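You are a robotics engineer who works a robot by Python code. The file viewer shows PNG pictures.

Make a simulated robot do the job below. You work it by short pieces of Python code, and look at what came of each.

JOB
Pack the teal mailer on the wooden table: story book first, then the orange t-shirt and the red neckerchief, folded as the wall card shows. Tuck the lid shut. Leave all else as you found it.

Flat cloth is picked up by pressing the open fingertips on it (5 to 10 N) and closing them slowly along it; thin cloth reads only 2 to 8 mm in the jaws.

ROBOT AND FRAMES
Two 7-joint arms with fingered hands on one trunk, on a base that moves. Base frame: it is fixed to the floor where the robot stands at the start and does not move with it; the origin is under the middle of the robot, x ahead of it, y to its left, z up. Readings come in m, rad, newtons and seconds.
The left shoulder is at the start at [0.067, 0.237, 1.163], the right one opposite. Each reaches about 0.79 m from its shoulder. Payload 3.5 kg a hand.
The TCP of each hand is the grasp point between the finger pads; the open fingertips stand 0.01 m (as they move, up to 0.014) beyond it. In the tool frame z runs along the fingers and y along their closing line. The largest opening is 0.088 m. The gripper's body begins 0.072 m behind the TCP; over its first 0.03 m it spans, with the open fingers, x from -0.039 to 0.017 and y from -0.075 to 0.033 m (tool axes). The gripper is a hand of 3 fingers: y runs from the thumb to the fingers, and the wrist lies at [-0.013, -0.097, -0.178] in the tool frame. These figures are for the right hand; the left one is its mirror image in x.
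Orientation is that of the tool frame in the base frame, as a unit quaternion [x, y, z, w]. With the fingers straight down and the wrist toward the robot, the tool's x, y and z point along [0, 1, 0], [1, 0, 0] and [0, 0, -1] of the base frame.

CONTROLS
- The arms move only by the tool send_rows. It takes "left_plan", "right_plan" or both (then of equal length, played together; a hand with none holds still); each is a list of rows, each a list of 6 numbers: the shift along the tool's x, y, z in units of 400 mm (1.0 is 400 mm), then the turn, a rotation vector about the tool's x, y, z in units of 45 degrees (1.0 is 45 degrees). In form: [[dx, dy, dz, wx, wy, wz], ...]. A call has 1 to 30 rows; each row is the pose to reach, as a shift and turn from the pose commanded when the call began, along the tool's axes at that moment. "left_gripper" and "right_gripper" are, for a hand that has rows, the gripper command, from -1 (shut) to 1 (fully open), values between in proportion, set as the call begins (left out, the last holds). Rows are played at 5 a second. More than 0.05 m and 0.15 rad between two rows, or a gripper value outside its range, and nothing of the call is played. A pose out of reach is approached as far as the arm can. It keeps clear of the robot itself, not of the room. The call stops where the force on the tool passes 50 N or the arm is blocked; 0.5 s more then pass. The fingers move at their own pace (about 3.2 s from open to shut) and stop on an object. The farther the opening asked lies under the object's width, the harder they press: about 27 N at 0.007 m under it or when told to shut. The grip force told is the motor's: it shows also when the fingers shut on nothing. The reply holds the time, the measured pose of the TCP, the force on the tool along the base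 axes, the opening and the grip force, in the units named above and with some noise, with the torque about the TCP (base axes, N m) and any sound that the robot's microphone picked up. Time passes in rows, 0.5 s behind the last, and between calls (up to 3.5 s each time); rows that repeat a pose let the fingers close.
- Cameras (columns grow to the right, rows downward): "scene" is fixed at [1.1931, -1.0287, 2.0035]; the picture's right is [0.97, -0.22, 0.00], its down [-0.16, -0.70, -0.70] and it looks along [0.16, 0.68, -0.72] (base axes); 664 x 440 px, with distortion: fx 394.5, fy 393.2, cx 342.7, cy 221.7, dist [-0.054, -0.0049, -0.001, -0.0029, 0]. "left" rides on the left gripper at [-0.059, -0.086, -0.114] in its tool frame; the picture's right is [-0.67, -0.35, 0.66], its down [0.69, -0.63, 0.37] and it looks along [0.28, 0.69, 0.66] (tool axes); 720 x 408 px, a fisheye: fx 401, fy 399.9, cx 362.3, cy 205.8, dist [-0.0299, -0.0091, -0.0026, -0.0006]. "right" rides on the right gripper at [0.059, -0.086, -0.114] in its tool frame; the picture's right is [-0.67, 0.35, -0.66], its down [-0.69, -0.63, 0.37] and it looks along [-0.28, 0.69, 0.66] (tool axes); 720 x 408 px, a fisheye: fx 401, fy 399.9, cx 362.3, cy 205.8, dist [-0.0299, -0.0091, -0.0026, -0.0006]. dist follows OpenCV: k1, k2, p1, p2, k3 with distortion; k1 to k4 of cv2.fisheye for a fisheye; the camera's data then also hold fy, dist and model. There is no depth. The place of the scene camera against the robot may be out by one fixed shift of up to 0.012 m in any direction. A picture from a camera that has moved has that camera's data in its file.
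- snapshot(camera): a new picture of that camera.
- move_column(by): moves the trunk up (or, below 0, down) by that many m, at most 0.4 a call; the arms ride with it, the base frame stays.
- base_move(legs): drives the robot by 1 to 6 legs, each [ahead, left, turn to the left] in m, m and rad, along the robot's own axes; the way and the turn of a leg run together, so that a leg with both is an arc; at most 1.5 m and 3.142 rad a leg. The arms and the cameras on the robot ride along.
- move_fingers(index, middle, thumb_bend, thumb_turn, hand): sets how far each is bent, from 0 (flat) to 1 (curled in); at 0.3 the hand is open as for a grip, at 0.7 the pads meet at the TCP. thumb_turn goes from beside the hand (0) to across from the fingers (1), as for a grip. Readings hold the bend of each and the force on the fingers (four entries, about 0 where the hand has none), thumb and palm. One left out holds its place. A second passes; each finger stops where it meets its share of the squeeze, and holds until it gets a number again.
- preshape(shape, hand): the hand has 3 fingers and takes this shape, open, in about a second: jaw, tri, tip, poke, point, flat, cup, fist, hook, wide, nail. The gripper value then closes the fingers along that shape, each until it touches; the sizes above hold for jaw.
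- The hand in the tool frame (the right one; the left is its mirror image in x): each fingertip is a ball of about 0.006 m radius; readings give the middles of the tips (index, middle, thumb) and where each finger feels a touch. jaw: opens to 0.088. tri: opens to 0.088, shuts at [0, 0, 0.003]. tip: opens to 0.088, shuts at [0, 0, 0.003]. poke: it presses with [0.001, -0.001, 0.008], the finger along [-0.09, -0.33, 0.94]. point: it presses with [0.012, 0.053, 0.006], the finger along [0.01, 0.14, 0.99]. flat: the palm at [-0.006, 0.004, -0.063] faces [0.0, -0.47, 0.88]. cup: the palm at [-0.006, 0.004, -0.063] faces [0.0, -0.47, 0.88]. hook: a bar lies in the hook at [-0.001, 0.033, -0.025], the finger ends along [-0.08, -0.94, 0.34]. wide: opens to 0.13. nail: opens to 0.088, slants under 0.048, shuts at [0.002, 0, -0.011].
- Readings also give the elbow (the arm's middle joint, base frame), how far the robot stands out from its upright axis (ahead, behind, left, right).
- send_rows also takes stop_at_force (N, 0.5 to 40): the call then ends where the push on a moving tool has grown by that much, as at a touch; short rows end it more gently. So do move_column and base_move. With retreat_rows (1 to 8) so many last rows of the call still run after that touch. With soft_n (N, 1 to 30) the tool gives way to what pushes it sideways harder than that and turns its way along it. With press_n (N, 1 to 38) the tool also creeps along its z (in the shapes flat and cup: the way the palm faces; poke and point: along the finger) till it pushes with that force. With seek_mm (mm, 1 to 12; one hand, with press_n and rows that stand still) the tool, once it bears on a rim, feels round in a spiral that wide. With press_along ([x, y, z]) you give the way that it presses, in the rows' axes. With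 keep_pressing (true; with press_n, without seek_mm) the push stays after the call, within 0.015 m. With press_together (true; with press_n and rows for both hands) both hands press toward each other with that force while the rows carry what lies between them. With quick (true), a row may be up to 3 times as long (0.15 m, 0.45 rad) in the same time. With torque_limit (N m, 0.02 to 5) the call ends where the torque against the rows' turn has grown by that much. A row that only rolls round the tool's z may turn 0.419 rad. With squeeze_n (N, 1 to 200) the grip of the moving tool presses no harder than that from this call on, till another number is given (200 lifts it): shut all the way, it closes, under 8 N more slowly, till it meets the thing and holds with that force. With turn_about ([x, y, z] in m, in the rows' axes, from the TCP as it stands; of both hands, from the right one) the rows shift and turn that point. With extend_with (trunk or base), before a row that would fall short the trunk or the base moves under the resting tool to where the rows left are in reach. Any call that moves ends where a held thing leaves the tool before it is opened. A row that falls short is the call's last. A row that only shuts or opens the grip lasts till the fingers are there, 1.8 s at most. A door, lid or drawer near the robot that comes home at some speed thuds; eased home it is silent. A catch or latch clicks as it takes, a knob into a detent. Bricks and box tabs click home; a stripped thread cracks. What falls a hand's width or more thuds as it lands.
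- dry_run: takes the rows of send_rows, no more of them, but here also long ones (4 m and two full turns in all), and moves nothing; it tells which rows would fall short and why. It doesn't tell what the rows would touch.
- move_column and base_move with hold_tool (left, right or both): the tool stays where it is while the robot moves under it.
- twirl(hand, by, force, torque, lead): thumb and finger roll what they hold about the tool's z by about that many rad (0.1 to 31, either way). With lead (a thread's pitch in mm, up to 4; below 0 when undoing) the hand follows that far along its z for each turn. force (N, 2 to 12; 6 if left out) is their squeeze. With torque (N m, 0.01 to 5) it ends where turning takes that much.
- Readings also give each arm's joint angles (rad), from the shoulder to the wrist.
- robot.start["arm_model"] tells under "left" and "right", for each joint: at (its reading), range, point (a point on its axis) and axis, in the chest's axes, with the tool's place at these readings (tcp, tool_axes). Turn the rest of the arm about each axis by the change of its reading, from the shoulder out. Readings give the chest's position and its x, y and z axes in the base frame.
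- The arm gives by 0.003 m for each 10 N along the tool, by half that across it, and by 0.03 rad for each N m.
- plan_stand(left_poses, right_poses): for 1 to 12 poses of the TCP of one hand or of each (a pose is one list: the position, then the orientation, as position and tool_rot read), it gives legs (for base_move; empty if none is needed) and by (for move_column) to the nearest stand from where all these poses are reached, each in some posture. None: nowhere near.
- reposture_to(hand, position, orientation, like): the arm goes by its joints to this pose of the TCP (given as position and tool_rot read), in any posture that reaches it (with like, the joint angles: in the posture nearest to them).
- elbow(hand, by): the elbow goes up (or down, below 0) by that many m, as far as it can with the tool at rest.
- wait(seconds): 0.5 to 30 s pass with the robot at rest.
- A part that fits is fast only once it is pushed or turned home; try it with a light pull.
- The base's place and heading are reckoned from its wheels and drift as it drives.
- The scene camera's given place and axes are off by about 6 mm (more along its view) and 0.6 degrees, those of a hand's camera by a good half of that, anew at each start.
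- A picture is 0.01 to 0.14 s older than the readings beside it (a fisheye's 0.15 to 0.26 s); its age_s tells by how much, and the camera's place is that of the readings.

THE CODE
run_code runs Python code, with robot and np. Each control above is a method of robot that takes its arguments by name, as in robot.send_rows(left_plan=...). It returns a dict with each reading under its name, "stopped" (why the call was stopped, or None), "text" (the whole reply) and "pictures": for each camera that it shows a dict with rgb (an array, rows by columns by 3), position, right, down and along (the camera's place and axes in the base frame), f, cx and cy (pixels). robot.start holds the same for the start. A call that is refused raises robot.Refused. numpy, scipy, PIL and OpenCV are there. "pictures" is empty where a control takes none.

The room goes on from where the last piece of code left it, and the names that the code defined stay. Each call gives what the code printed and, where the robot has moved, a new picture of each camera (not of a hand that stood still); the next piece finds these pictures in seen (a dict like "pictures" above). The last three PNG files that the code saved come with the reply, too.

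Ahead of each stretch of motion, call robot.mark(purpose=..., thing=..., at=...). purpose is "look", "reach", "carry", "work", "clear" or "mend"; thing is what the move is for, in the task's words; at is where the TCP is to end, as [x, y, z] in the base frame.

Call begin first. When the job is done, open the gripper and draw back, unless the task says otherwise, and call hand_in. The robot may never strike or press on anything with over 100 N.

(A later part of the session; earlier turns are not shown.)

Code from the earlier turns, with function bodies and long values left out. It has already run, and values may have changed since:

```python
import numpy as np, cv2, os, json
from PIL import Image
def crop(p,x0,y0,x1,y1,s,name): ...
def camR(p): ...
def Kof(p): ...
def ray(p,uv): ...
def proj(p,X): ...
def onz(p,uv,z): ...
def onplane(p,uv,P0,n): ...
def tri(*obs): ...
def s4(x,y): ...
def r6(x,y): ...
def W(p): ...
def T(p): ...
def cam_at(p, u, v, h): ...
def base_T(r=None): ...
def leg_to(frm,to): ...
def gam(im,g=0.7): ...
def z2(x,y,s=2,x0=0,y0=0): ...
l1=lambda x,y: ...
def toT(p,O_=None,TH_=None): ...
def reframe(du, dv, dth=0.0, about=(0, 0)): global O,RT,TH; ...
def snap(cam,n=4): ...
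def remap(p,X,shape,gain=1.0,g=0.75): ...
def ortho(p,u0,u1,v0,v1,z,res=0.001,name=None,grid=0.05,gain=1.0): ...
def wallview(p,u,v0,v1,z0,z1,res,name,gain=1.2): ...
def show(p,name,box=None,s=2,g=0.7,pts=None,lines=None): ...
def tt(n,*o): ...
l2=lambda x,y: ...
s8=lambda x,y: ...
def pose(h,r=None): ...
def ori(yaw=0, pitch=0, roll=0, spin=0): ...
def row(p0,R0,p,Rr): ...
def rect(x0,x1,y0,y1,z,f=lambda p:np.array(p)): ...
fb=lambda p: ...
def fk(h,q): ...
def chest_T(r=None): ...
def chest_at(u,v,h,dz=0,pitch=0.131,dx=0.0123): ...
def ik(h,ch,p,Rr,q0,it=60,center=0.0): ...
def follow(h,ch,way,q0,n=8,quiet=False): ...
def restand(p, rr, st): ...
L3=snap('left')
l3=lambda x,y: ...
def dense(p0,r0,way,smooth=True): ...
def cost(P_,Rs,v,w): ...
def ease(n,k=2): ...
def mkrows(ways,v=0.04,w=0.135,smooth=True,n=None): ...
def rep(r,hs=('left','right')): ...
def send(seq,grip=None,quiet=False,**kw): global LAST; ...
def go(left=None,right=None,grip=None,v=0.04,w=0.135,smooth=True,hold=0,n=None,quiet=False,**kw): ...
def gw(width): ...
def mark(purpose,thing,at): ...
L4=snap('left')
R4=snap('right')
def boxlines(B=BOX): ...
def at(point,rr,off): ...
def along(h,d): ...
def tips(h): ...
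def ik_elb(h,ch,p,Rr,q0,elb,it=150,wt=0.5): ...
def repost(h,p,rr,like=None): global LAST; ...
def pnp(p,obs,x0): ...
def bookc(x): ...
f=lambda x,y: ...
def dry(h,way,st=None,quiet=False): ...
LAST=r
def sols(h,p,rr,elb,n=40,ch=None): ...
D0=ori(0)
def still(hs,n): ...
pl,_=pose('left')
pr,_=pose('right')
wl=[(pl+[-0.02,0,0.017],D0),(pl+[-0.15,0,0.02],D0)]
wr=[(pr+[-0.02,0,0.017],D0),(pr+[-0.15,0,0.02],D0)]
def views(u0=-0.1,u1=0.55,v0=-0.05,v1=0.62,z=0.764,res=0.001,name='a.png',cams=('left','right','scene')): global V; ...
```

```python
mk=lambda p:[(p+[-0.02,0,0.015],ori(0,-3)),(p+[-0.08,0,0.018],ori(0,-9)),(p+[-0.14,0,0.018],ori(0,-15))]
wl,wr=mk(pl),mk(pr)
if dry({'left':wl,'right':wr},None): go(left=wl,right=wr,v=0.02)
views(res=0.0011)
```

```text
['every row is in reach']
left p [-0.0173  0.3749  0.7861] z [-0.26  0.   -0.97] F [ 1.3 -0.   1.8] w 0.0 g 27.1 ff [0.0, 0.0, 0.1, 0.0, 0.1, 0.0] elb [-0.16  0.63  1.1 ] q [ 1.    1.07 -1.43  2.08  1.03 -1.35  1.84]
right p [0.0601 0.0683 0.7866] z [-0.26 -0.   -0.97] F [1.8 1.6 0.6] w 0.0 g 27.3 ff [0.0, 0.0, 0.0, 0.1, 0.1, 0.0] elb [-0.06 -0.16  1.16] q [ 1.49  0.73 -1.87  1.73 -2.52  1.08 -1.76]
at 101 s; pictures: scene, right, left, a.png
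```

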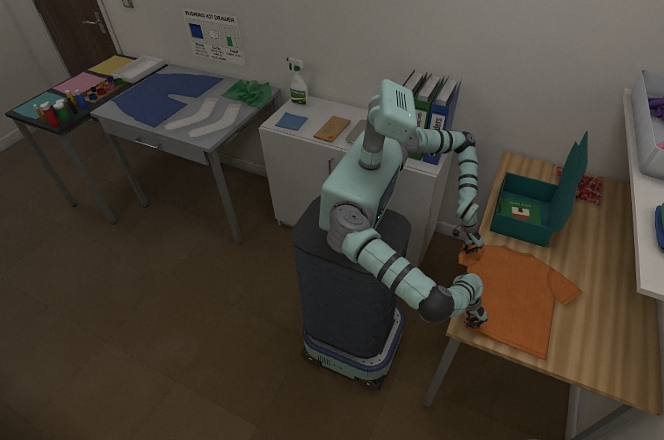

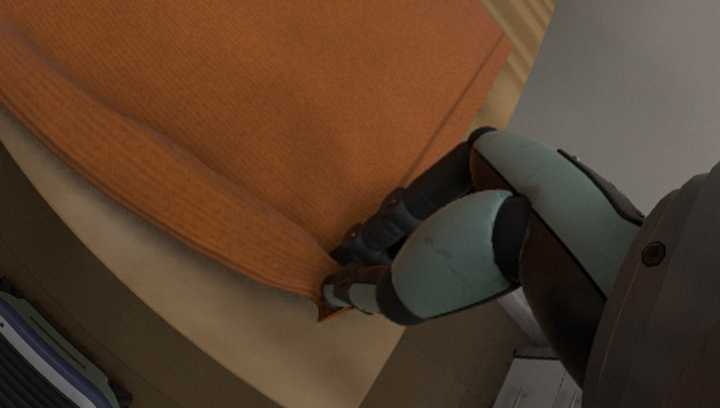

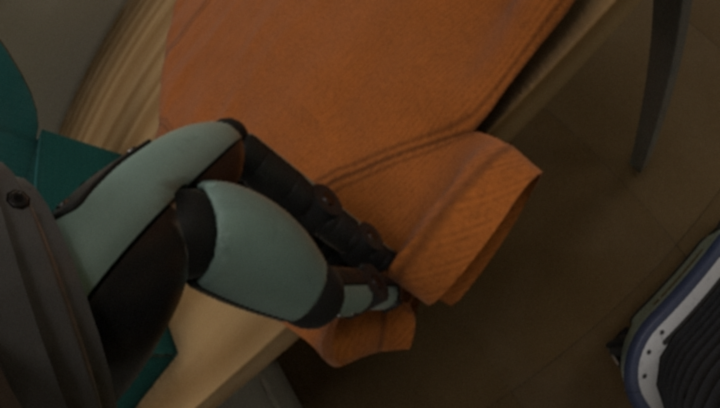

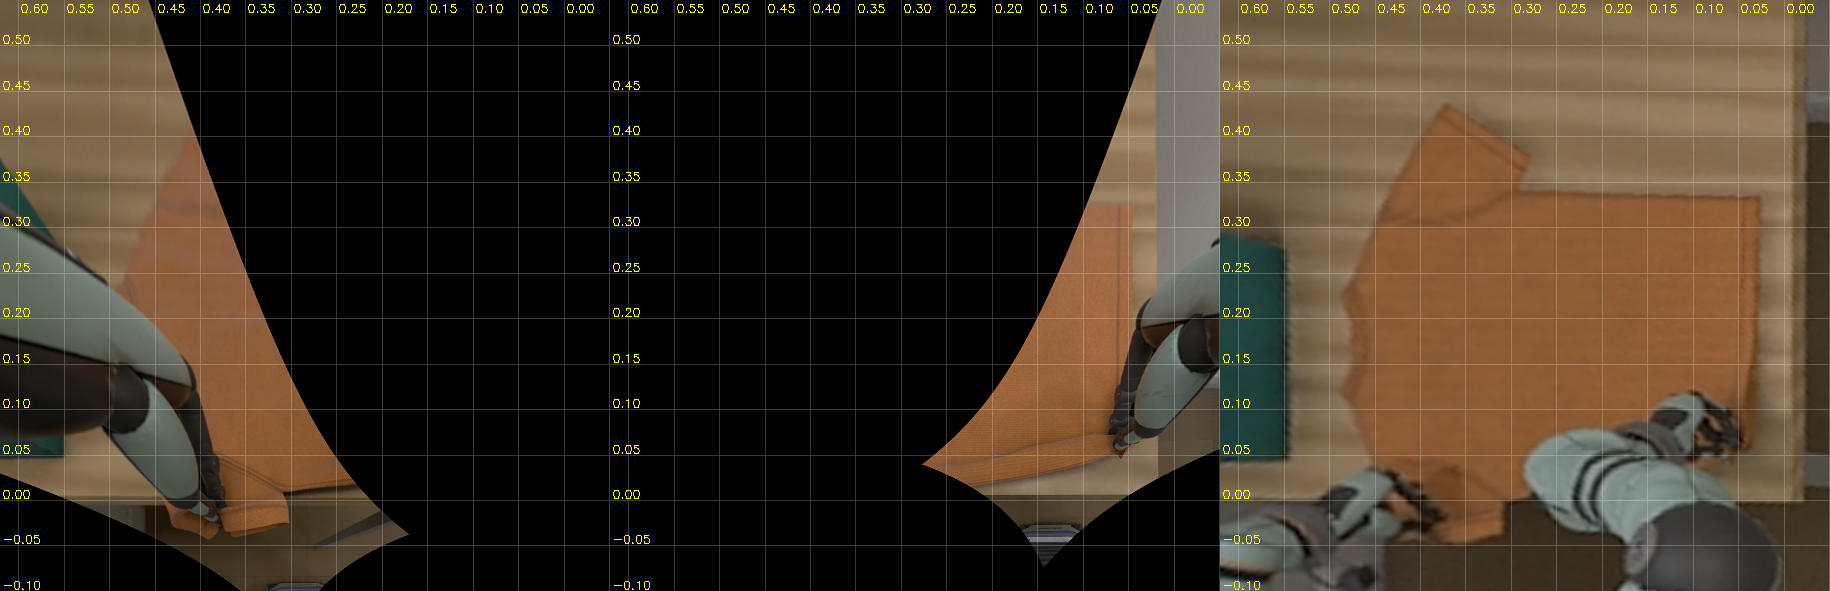

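```python
wl=[([0.015,0.375,0.828],ori(0,-18)),([0.078,0.375,0.852],ori(0,-22)),([0.14,0.375,0.828],ori(0,-25)),([0.172,0.375,0.790],ori(0,-25))]
wr=[([0.068,0.068,0.80],ori(0,-22)),([0.088,0.068,0.812],ori(0,-30)),([0.106,0.068,0.802],ori(0,-38)),([0.112,0.068,0.786],ori(0,-42))]
mark('work','orange t-shirt',wl[-1][0])
if dry({'left':wl,'right':wr},None): go(left=wl,right=wr,v=0.02)
views(u1=0.45,res=0.0011)
```

```text
['every row is in reach']
left p [0.1723 0.3751 0.7903] z [-0.42 -0.01 -0.91] F [ 0.8 -2.6  2.3] w 0.0 g 26.9 ff [0.0, 0.1, 0.0, 0.1, 0.1, 0.1] elb [-0.08  0.52  1.09] q [ 1.22  0.66 -1.31  1.03  1.61 -1.26  1.02]
right p [0.1125 0.0678 0.7863] z [-0.67  0.   -0.74] F [1.  1.  1.1] w 0.0 g 27.1 ff [0.0, 0.0, 0.0, 0.0, 0.1, 0.0] elb [-0.05 -0.09  1.12] q [ 1.45  0.47 -1.77  0.92 -1.68  1.3  -2.81]
at 104 s; pictures: scene, right, left, a.png
```

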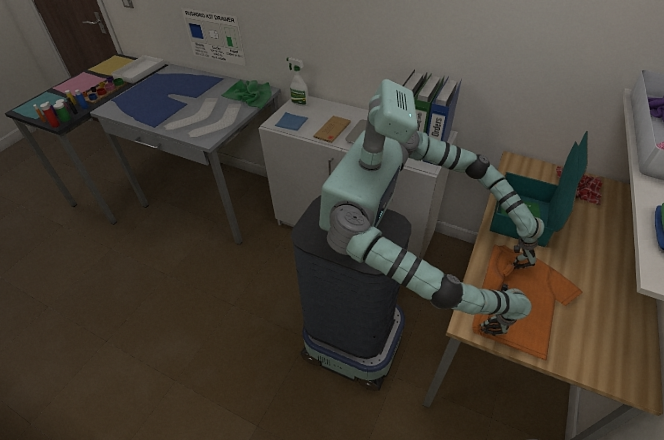

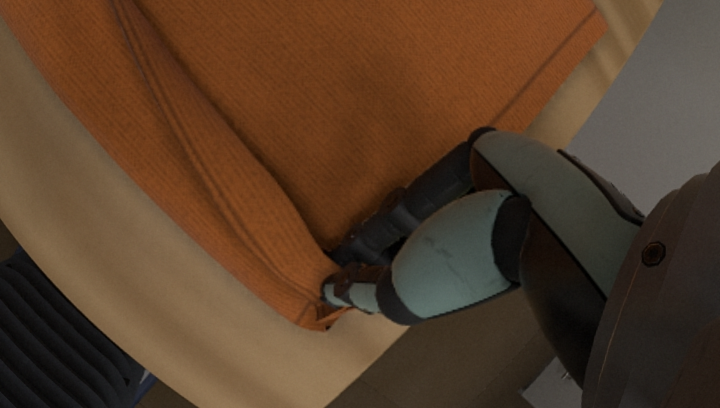

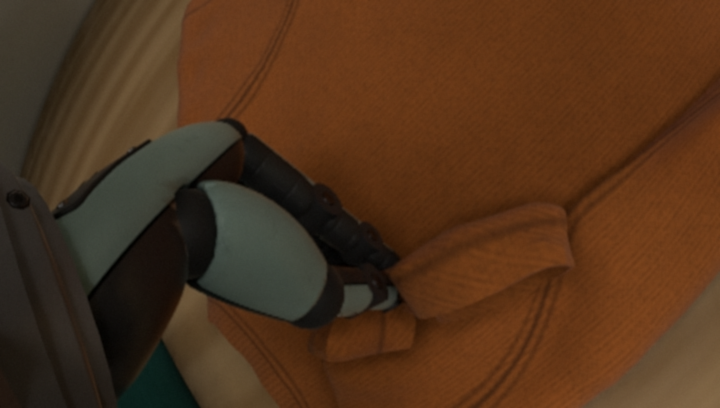

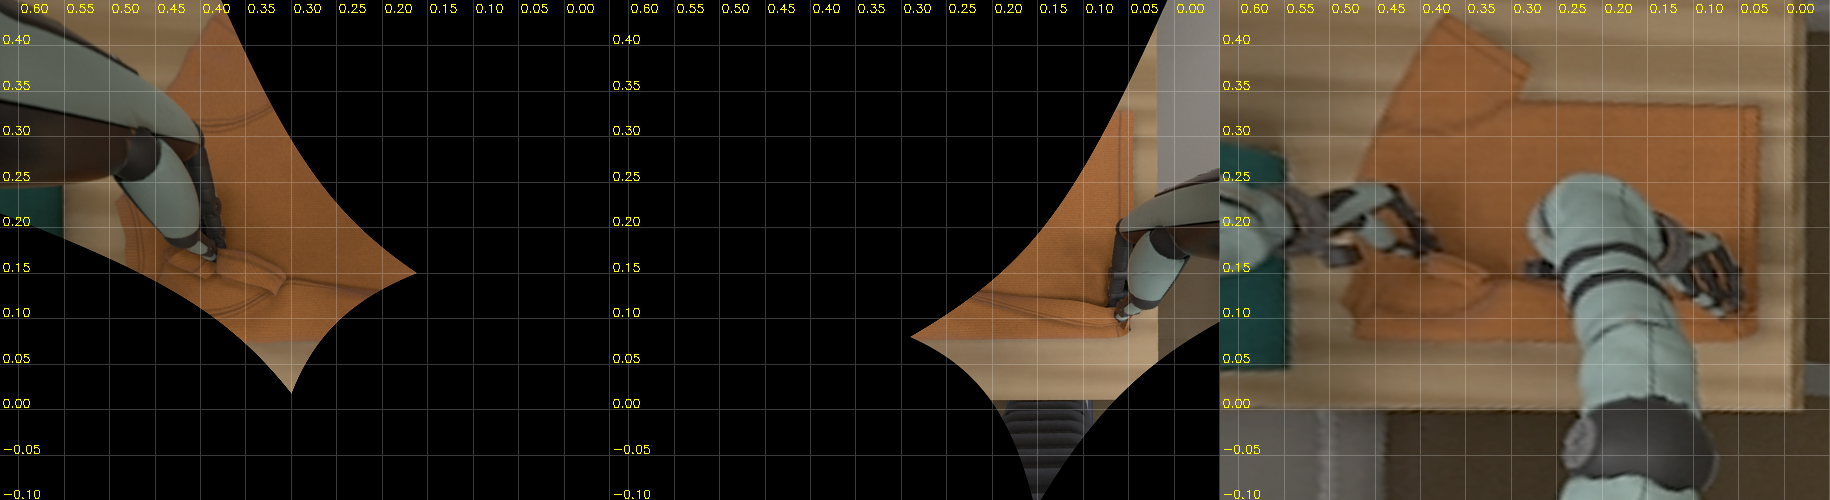

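```python
wl=[([0.190,0.376,0.786],ori(0,-10)),([0.215,0.376,0.784],ori(0,0)),([0.255,0.376,0.786],ori(0,0)),([0.275,0.372,0.84],ori(0,0))]
wr=[([0.130,0.068,0.785],ori(0,-18)),([0.155,0.068,0.784],ori(0,-3)),([0.19,0.068,0.786],ori(0,0)),([0.21,0.068,0.84],ori(0,0))]
mark('clear','orange t-shirt',wl[-1][0])
if dry({'left':wl,'right':wr},None):
    go(left=wl[:2],right=wr[:2],grip={'left':gw(0.036),'right':gw(0.036)},n=8,quiet=True)
    go(left=wl[2:],right=wr[2:],v=0.015)
views(u0=-0.05,u1=0.48,res=0.0011)
```

```text
['every row is in reach']
left p [0.2746 0.3718 0.8391] z [ 0. -0. -1.] F [0.5 0.2 1.7] w 0.0354 g 0.0 ff [0.0, 0.0, 0.0, 0.0, 0.0, 0.0] elb [-0.07  0.5   1.1 ] q [ 1.27  0.62 -1.29  0.93  1.2  -0.9   1.04]
right p [0.2101 0.068  0.8401] z [-0. -0. -1.] F [-0.5 -0.7 -0.4] w 0.0363 g 0.1 ff [0.0, 0.1, 0.1, 0.0, 0.0, 0.1] elb [-0.05 -0.13  1.18] q [ 1.57  0.63 -1.86  1.32 -2.45  0.89 -1.87]
at 109 s; pictures: scene, right, left, a.png
```

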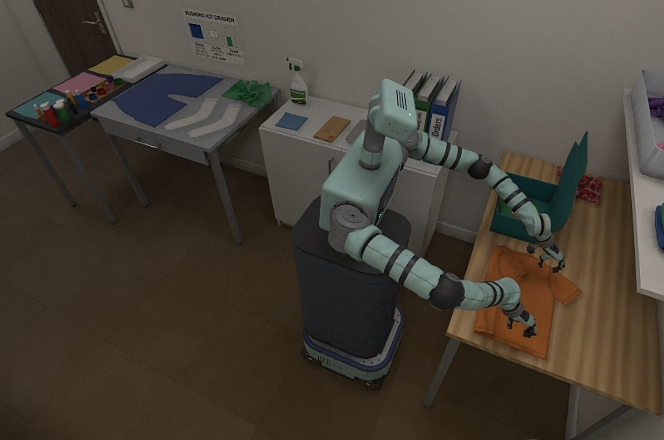

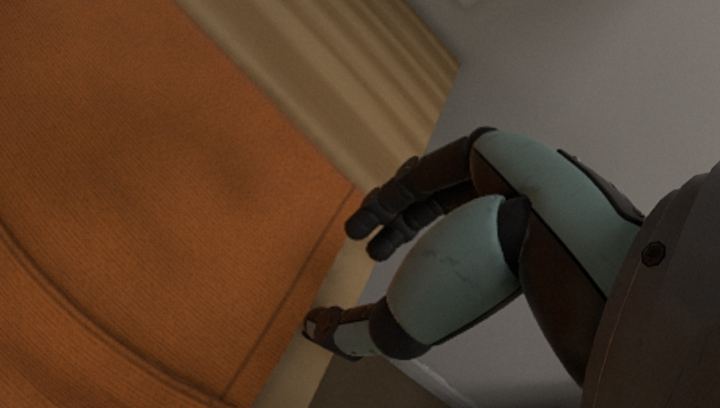

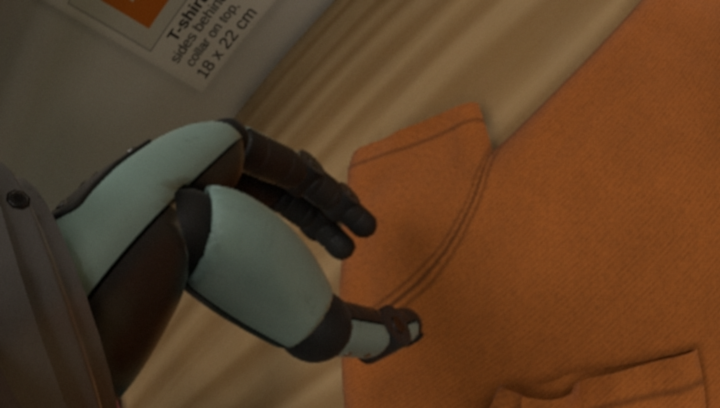

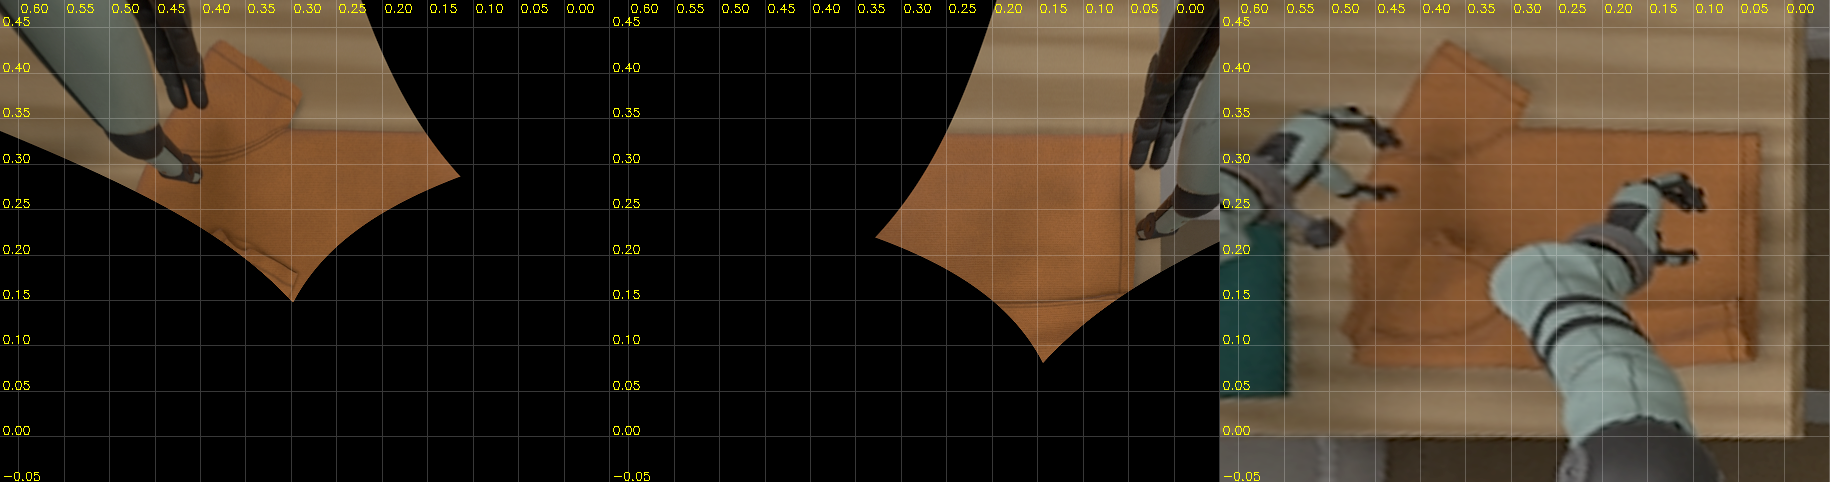

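```python
def shift(p,d): q=dict(p); q['position']=p['position']+np.array(d); return q
L4s=shift(L4,[0.007,0.014,0]);R4s=shift(R4,[0.007,0.014,0])
tt('wing top outer',(L4s,(272,16)),(R4s,(98,15)))
tt('wing low outer',(L4s,(331,49)),(R4s,(70,153)))
show(L4s,'a.png',(140,0,420,130),5); show(R4s,'b.png',(0,0,140,230),4); show(L3,'c.png',(380,0,560,120),5)
```

```text
wing top outer [0.2701 0.4759 1.0533] [[-0.1, 0.0], [-0.2, 0.2]]
wing low outer [0.273  0.479  0.9553] [[-1.4, 0.8], [-2.2, 4.2]]
at 109 s; pictures: a.png, b.png, c.png
```

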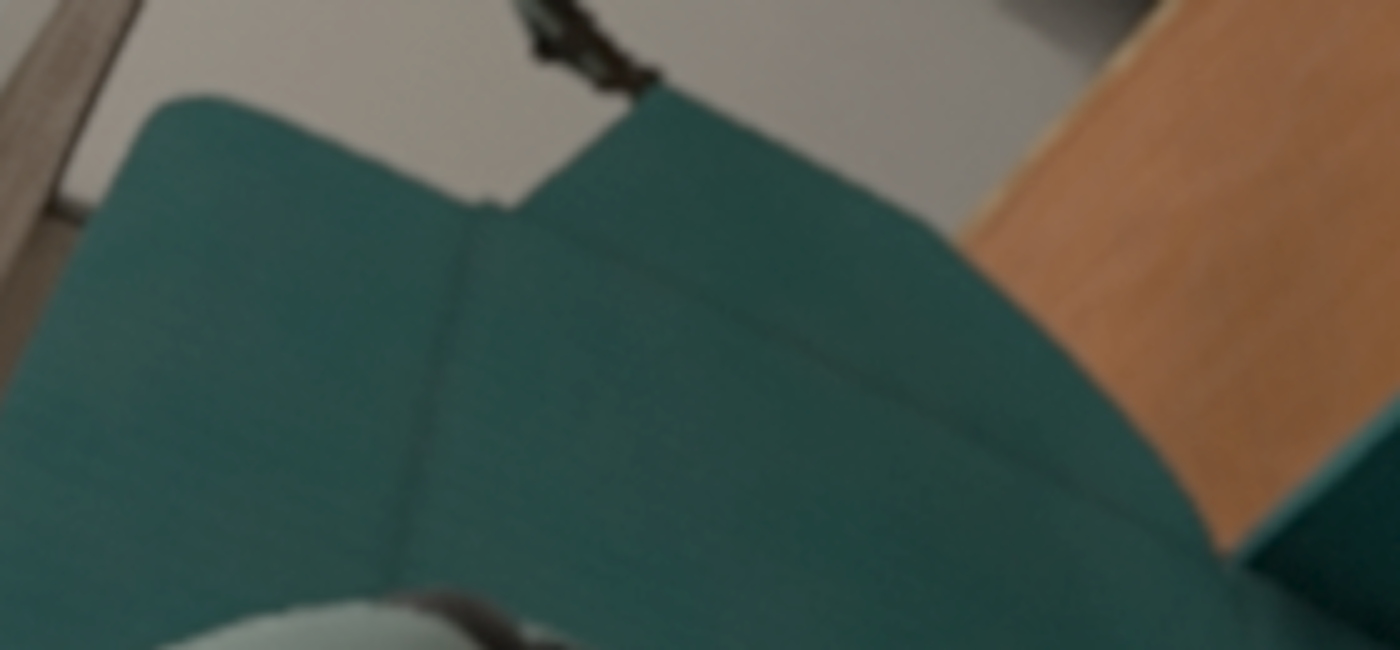

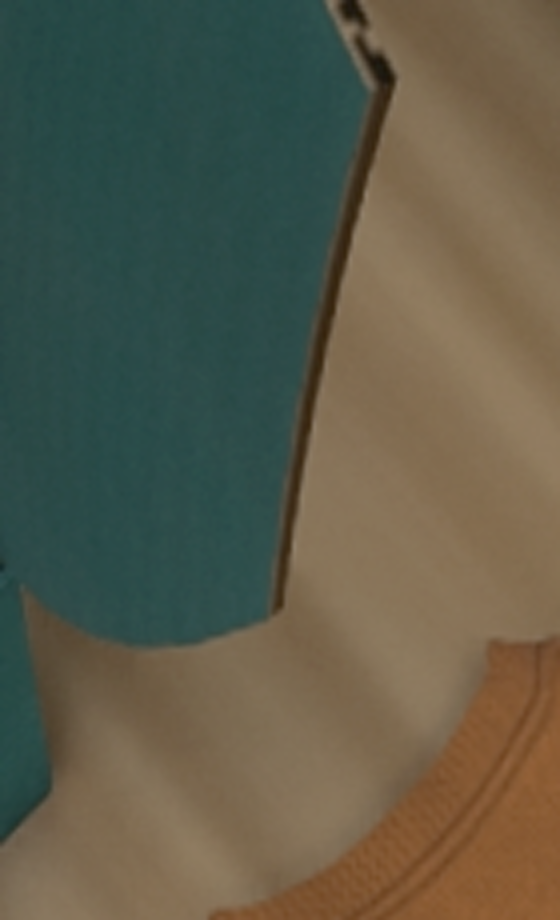

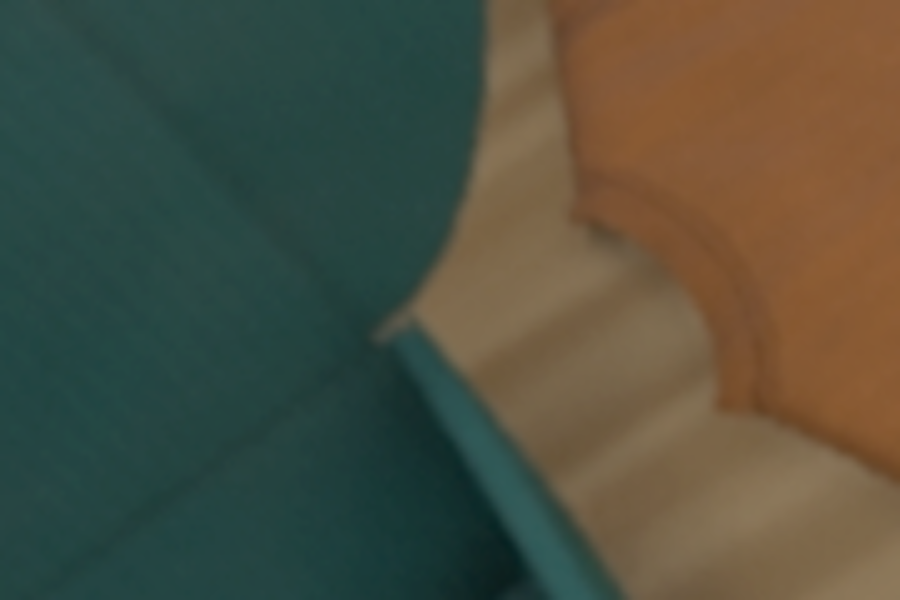

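```python
mark('reach','orange t-shirt',[0.39,0.372,0.77])
b=base_T(); r=robot.base_move(legs=[leg_to(b,(b[0]+0.12,b[1]-0.03,b[2]))]); LAST=r; rep(r); print(base_T())
views(u0=0.1,u1=0.55,v0=-0.05,v1=0.55,res=0.001)
```

```text
left p [0.3926 0.3429 0.8395] z [ 0. -0. -1.] F [0.5 1.4 1.5] w 0.0354 g 0.0 ff [0.1, 0.0, 0.1, 0.0, 0.0, 0.0] elb [0.04 0.48 1.1 ] q [ 1.27  0.63 -1.29  0.94  1.2  -0.91  1.05]
right p [0.3287 0.0385 0.8397] z [-0. -0. -1.] F [ 0.5  1.3 -0.4] w 0.0363 g 0.3 ff [0.0, 0.1, 0.1, 0.1, 0.0, 0.0] elb [ 0.07 -0.16  1.18] q [ 1.57  0.63 -1.86  1.33 -2.45  0.89 -1.86]
[-0.2906  0.1503  0.0082]
at 111 s; pictures: scene, right, left, a.png
```

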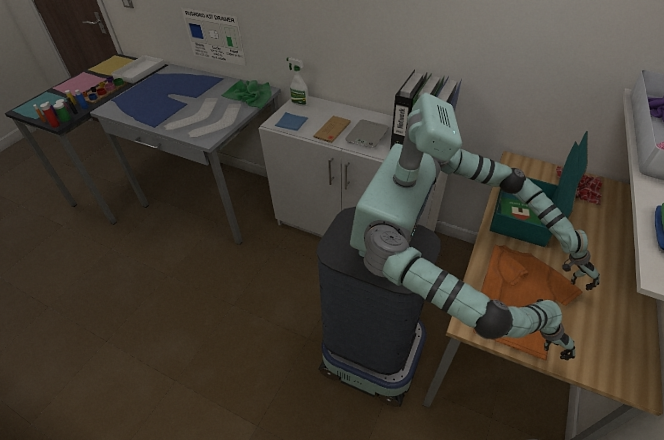

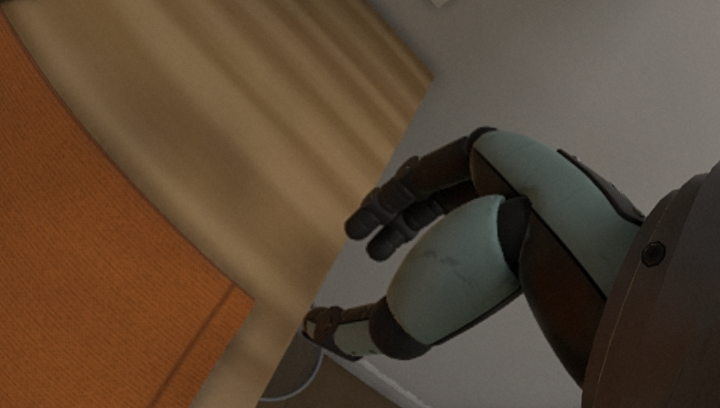

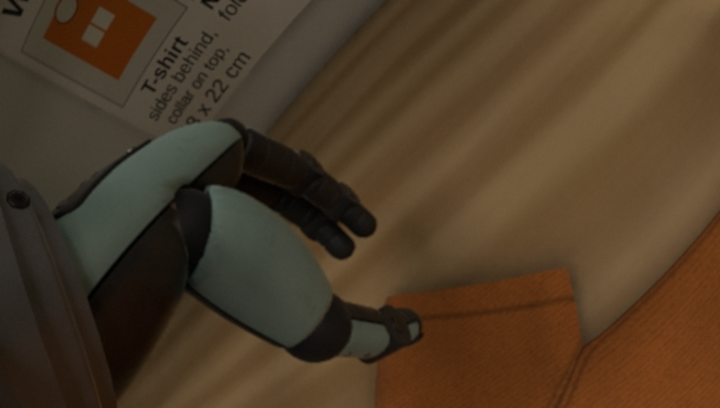

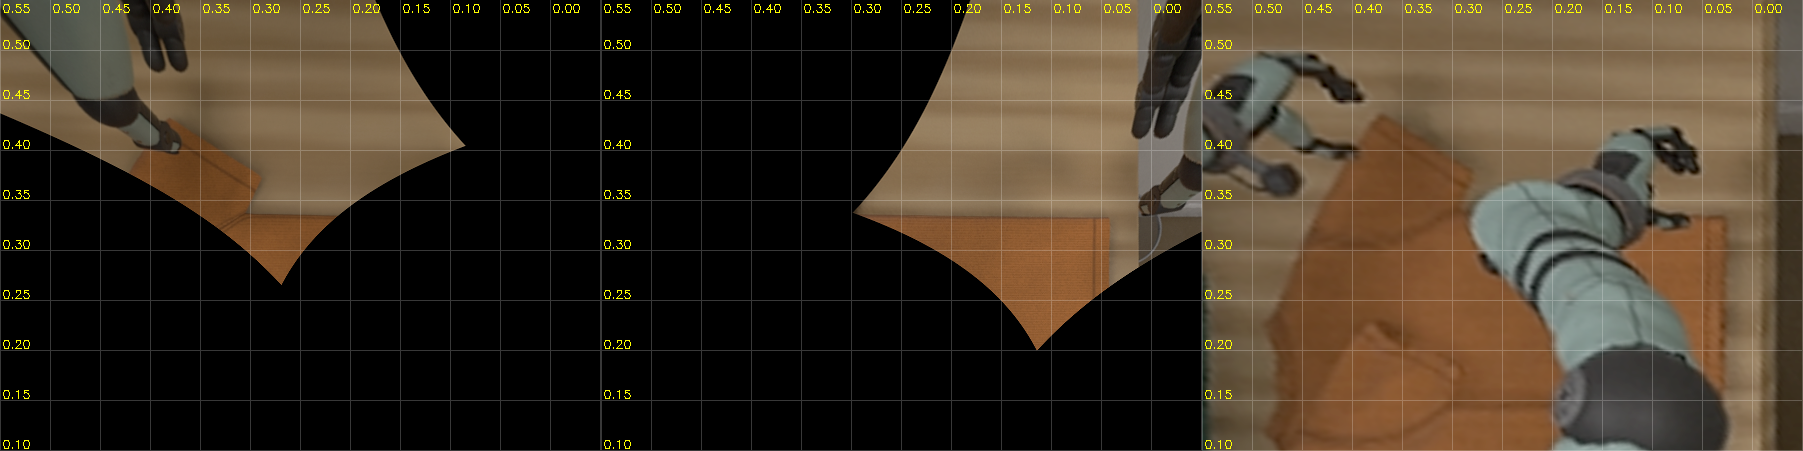

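```python
def pinch(left=None,right=None,press=7,nclose=8,v=0.02):
    ways={h:x for h,x in (('left',left),('right',right)) if x is not None}
    if not dry(ways,None,quiet=True): return False
    r=go(**ways,v=v,quiet=True)
    if r['stopped']: rep(r); return False
    send(still(ways,4),press_n=press,quiet=True)
    send(still(ways,nclose),grip={h:-1 for h in ways},press_n=press)
    return True
pinch(left=[([0.389,0.362,0.80],D0),([0.388,0.367,0.774],D0)],right=[([0.308,0.057,0.80],D0),([0.304,0.061,0.774],D0)])
views(u0=0.0,u1=0.5,v0=-0.05,v1=0.55,res=0.001)
```

```text
left p [0.3873 0.367  0.7712] z [ 0. -0. -1.] F [-1.8 -0.4  6.7] w 0.0 g 27.1 ff [0.0, 0.0, 0.0, 0.0, 0.0, 0.1] elb [0.04 0.46 1.06] q [ 1.18  0.52 -1.28  0.7   1.18 -0.7   0.85]
right p [0.303  0.0609 0.7712] z [-0. -0. -1.] F [-2.2 -0.2  8.8] w 0.0 g 26.9 ff [0.0, 0.0, 0.0, 0.1, 0.0, 0.1] elb [ 0.06 -0.13  1.13] q [ 1.44  0.51 -1.88  1.23 -2.61  0.87 -1.72]
at 118 s; pictures: scene, right, left, a.png
```

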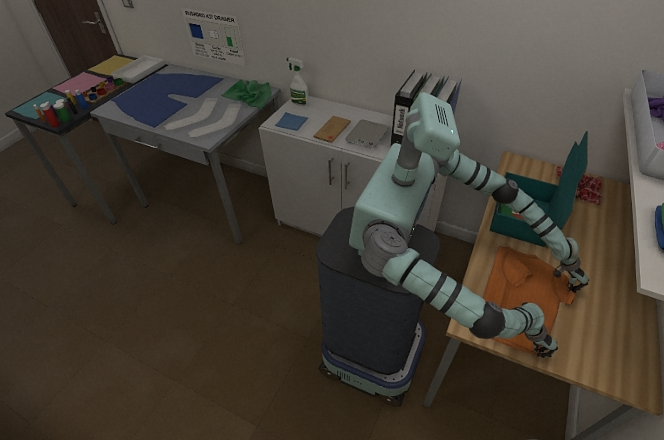

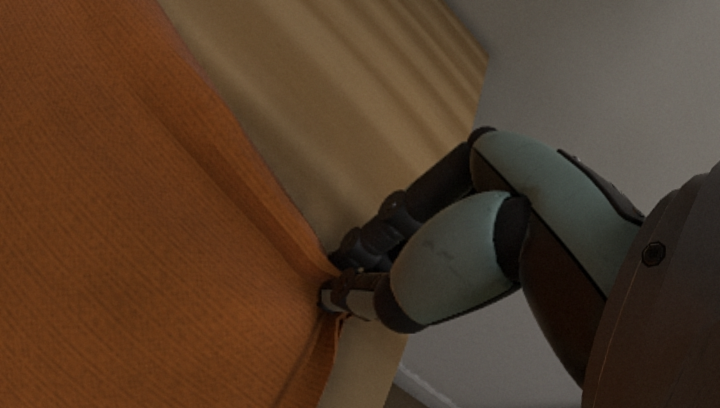

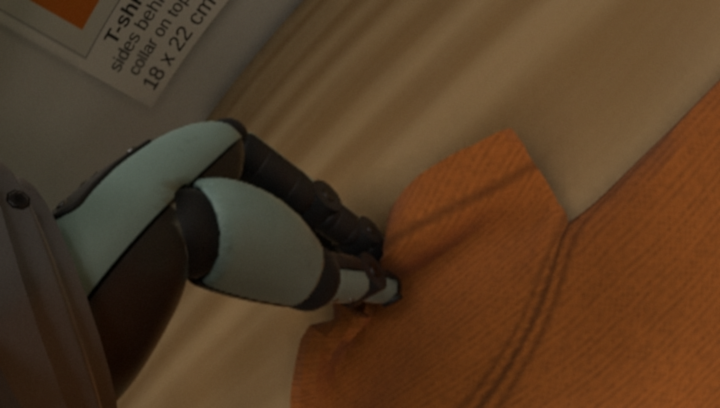

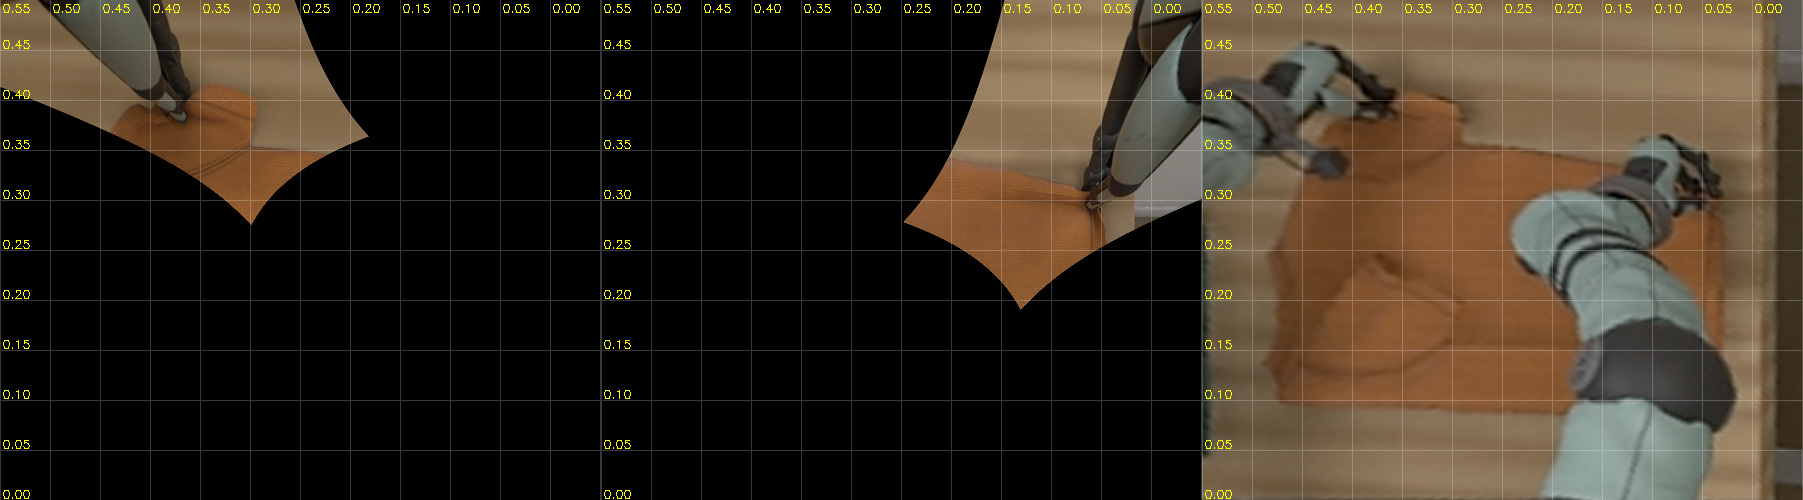

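```python
wl=[([0.378,0.367,0.80],ori(0,3)),([0.345,0.367,0.845],ori(0,10)),([0.272,0.367,0.868],ori(0,18)),([0.195,0.367,0.84],ori(0,25)),([0.158,0.367,0.796],ori(0,25))]
mark('work','orange t-shirt',wl[-1][0])
for yw,pt in [(0,25),(0,15),(-10,20),(-15,20),(-20,20),(0,5)]:
    wr=[([0.300,0.061,0.785],ori(0,0)),([0.288,0.061,0.803],ori(yw*.3,pt*.3)),([0.262,0.061,0.815],ori(yw*.6,pt*.6)),([0.236,0.061,0.805],ori(yw*.9,pt*.9)),([0.226,0.061,0.787],ori(yw,pt))]
    if dry({'left':wl,'right':wr},None,quiet=True):
        print('use',yw,pt); go(left=wl,right=wr,v=0.02); break
views(u0=0.0,u1=0.45,v0=-0.05,v1=0.55,res=0.001)
```

```text
['right hand would fall short: row 3, 4, 5 (row 3: joint 3, 5 at its end (1 is at the shoulder); short by 0.018 m and 0.087 rad; another posture of the arm reaches the last pose; with extend_with the robot looks for a place from which the rows are in reach)']
['right hand would fall short: row 4, 5 (row 4: joint 3, 5 at its end (1 is at the shoulder); short by 0.026 m and 0.07 rad; another posture of the arm reaches the last pose; with extend_with the robot looks for a place from which the rows are in reach)']
['right hand would fall short: row 4, 5 (row 4: joint 3, 5 at its end (1 is at the shoulder); short by 0.008 m and 0.035 rad; another posture of the arm reaches the last pose; with extend_with the robot looks for a place from which the rows are in reach)']
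use -15 20
left p [0.1589 0.3675 0.7934] z [ 0.42  0.01 -0.91] F [-1.3  2.9  0.3] w 0.0 g 26.7 ff [0.0, 0.0, 0.0, 0.0, 0.1, 0.0] elb [-0.12  0.62  1.02] q [ 0.55  1.02 -1.2   2.06 -0.03 -1.31  2.05]
right p [0.2262 0.0625 0.7838] z [ 0.33 -0.09 -0.94] F [0.  0.  2.3] w 0.0 g 27.1 ff [0.0, 0.0, 0.1, 0.1, 0.1, 0.0] elb [ 0.06 -0.    1.19] q [ 1.82  0.12 -2.52  1.63 -2.86  1.37 -0.68]
at 129 s; pictures: scene, right, left, a.png
```

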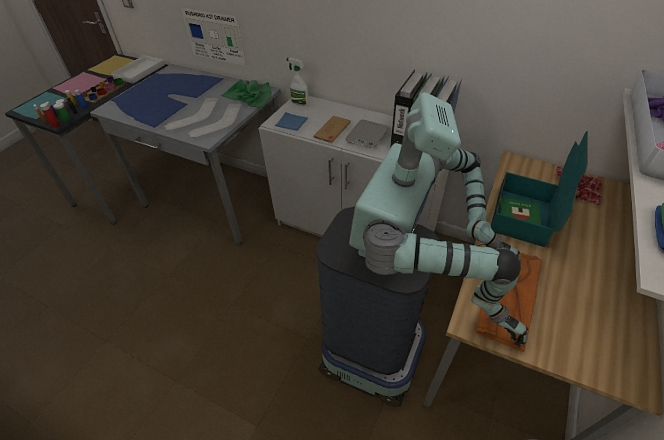

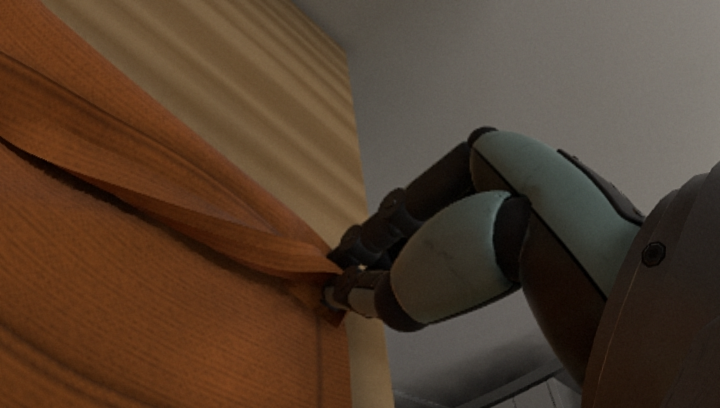

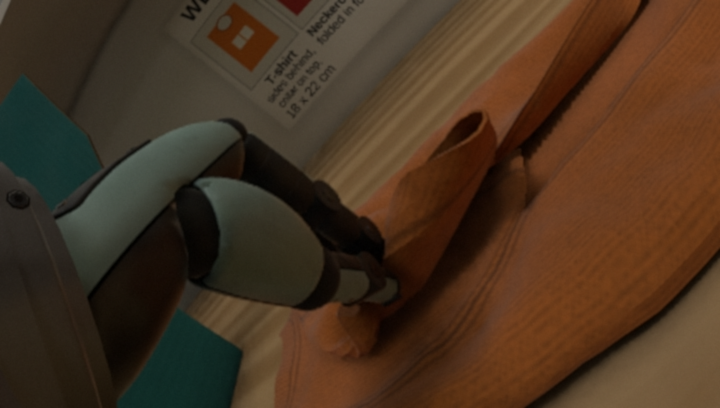

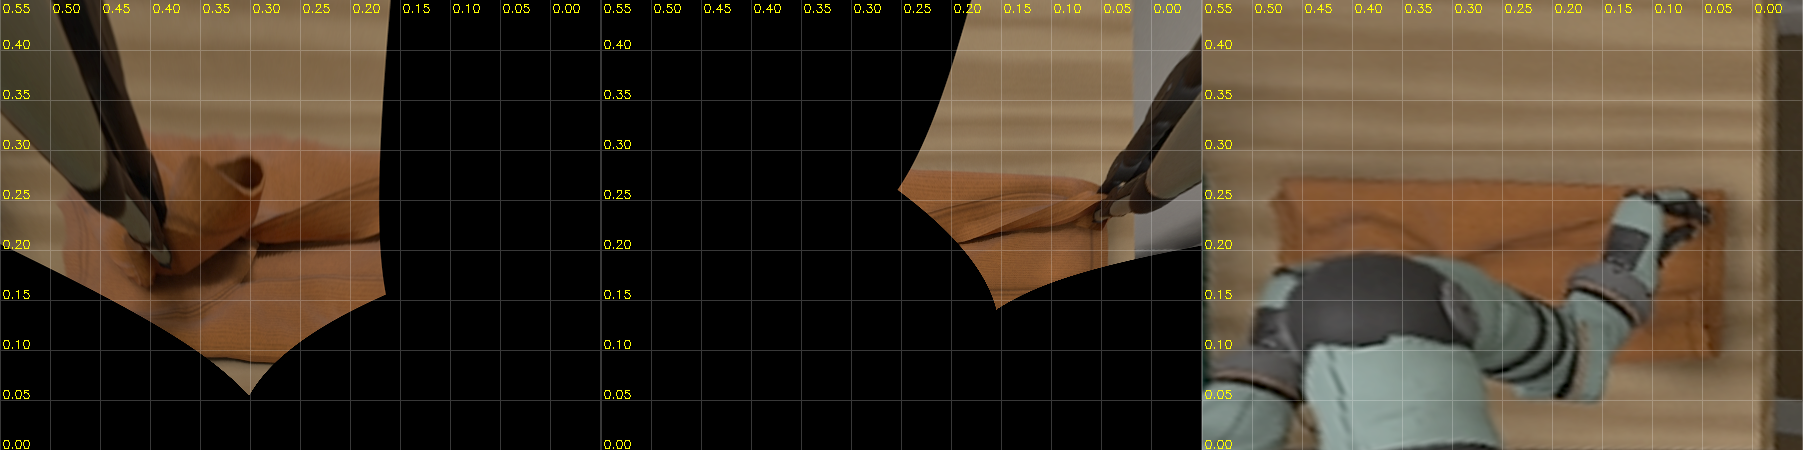

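```python
wl=[([0.142,0.368,0.792],ori(0,10)),([0.120,0.368,0.790],ori(0,0)),([0.085,0.368,0.792],ori(0,-8)),([0.075,0.38,0.86],ori(-10,-10))]
wr=[([0.208,0.062,0.784],ori(-12,8)),([0.183,0.062,0.784],ori(-10,0)),([0.150,0.062,0.787],ori(-10,-6)),([0.15,0.07,0.86],ori(-5,-12))]
mark('clear','orange t-shirt',wl[-1][0])
if dry({'left':wl,'right':wr},None):
    go(left=wl[:2],right=wr[:2],grip={'left':gw(0.036),'right':gw(0.036)},n=8,quiet=True)
    go(left=wl[2:],right=wr[2:],v=0.018)
views(u0=0.0,u1=0.4,v0=-0.05,v1=0.55,res=0.001,z=0.768)
```

```text
['every row is in reach']
left p [0.0754 0.3793 0.86  ] z [-0.17  0.02 -0.98] F [-0.4  0.4  0.2] w 0.0372 g 0.0 ff [0.0, 0.0, 0.0, 0.1, 0.0, 0.0] elb [-0.1   0.65  1.14] q [ 0.85  1.34 -1.19  2.35  1.06 -1.32  1.6 ]
right p [0.15   0.0693 0.8602] z [-0.21  0.01 -0.98] F [ 0.8  1.5 -1.7] w 0.036 g 0.0 ff [0.1, 0.1, 0.0, 0.1, 0.0, 0.0] elb [ 0.06 -0.1   1.29] q [ 2.02  0.54 -2.29  1.95 -2.34  0.86 -1.17]
at 135 s; pictures: scene, right, left, a.png
```

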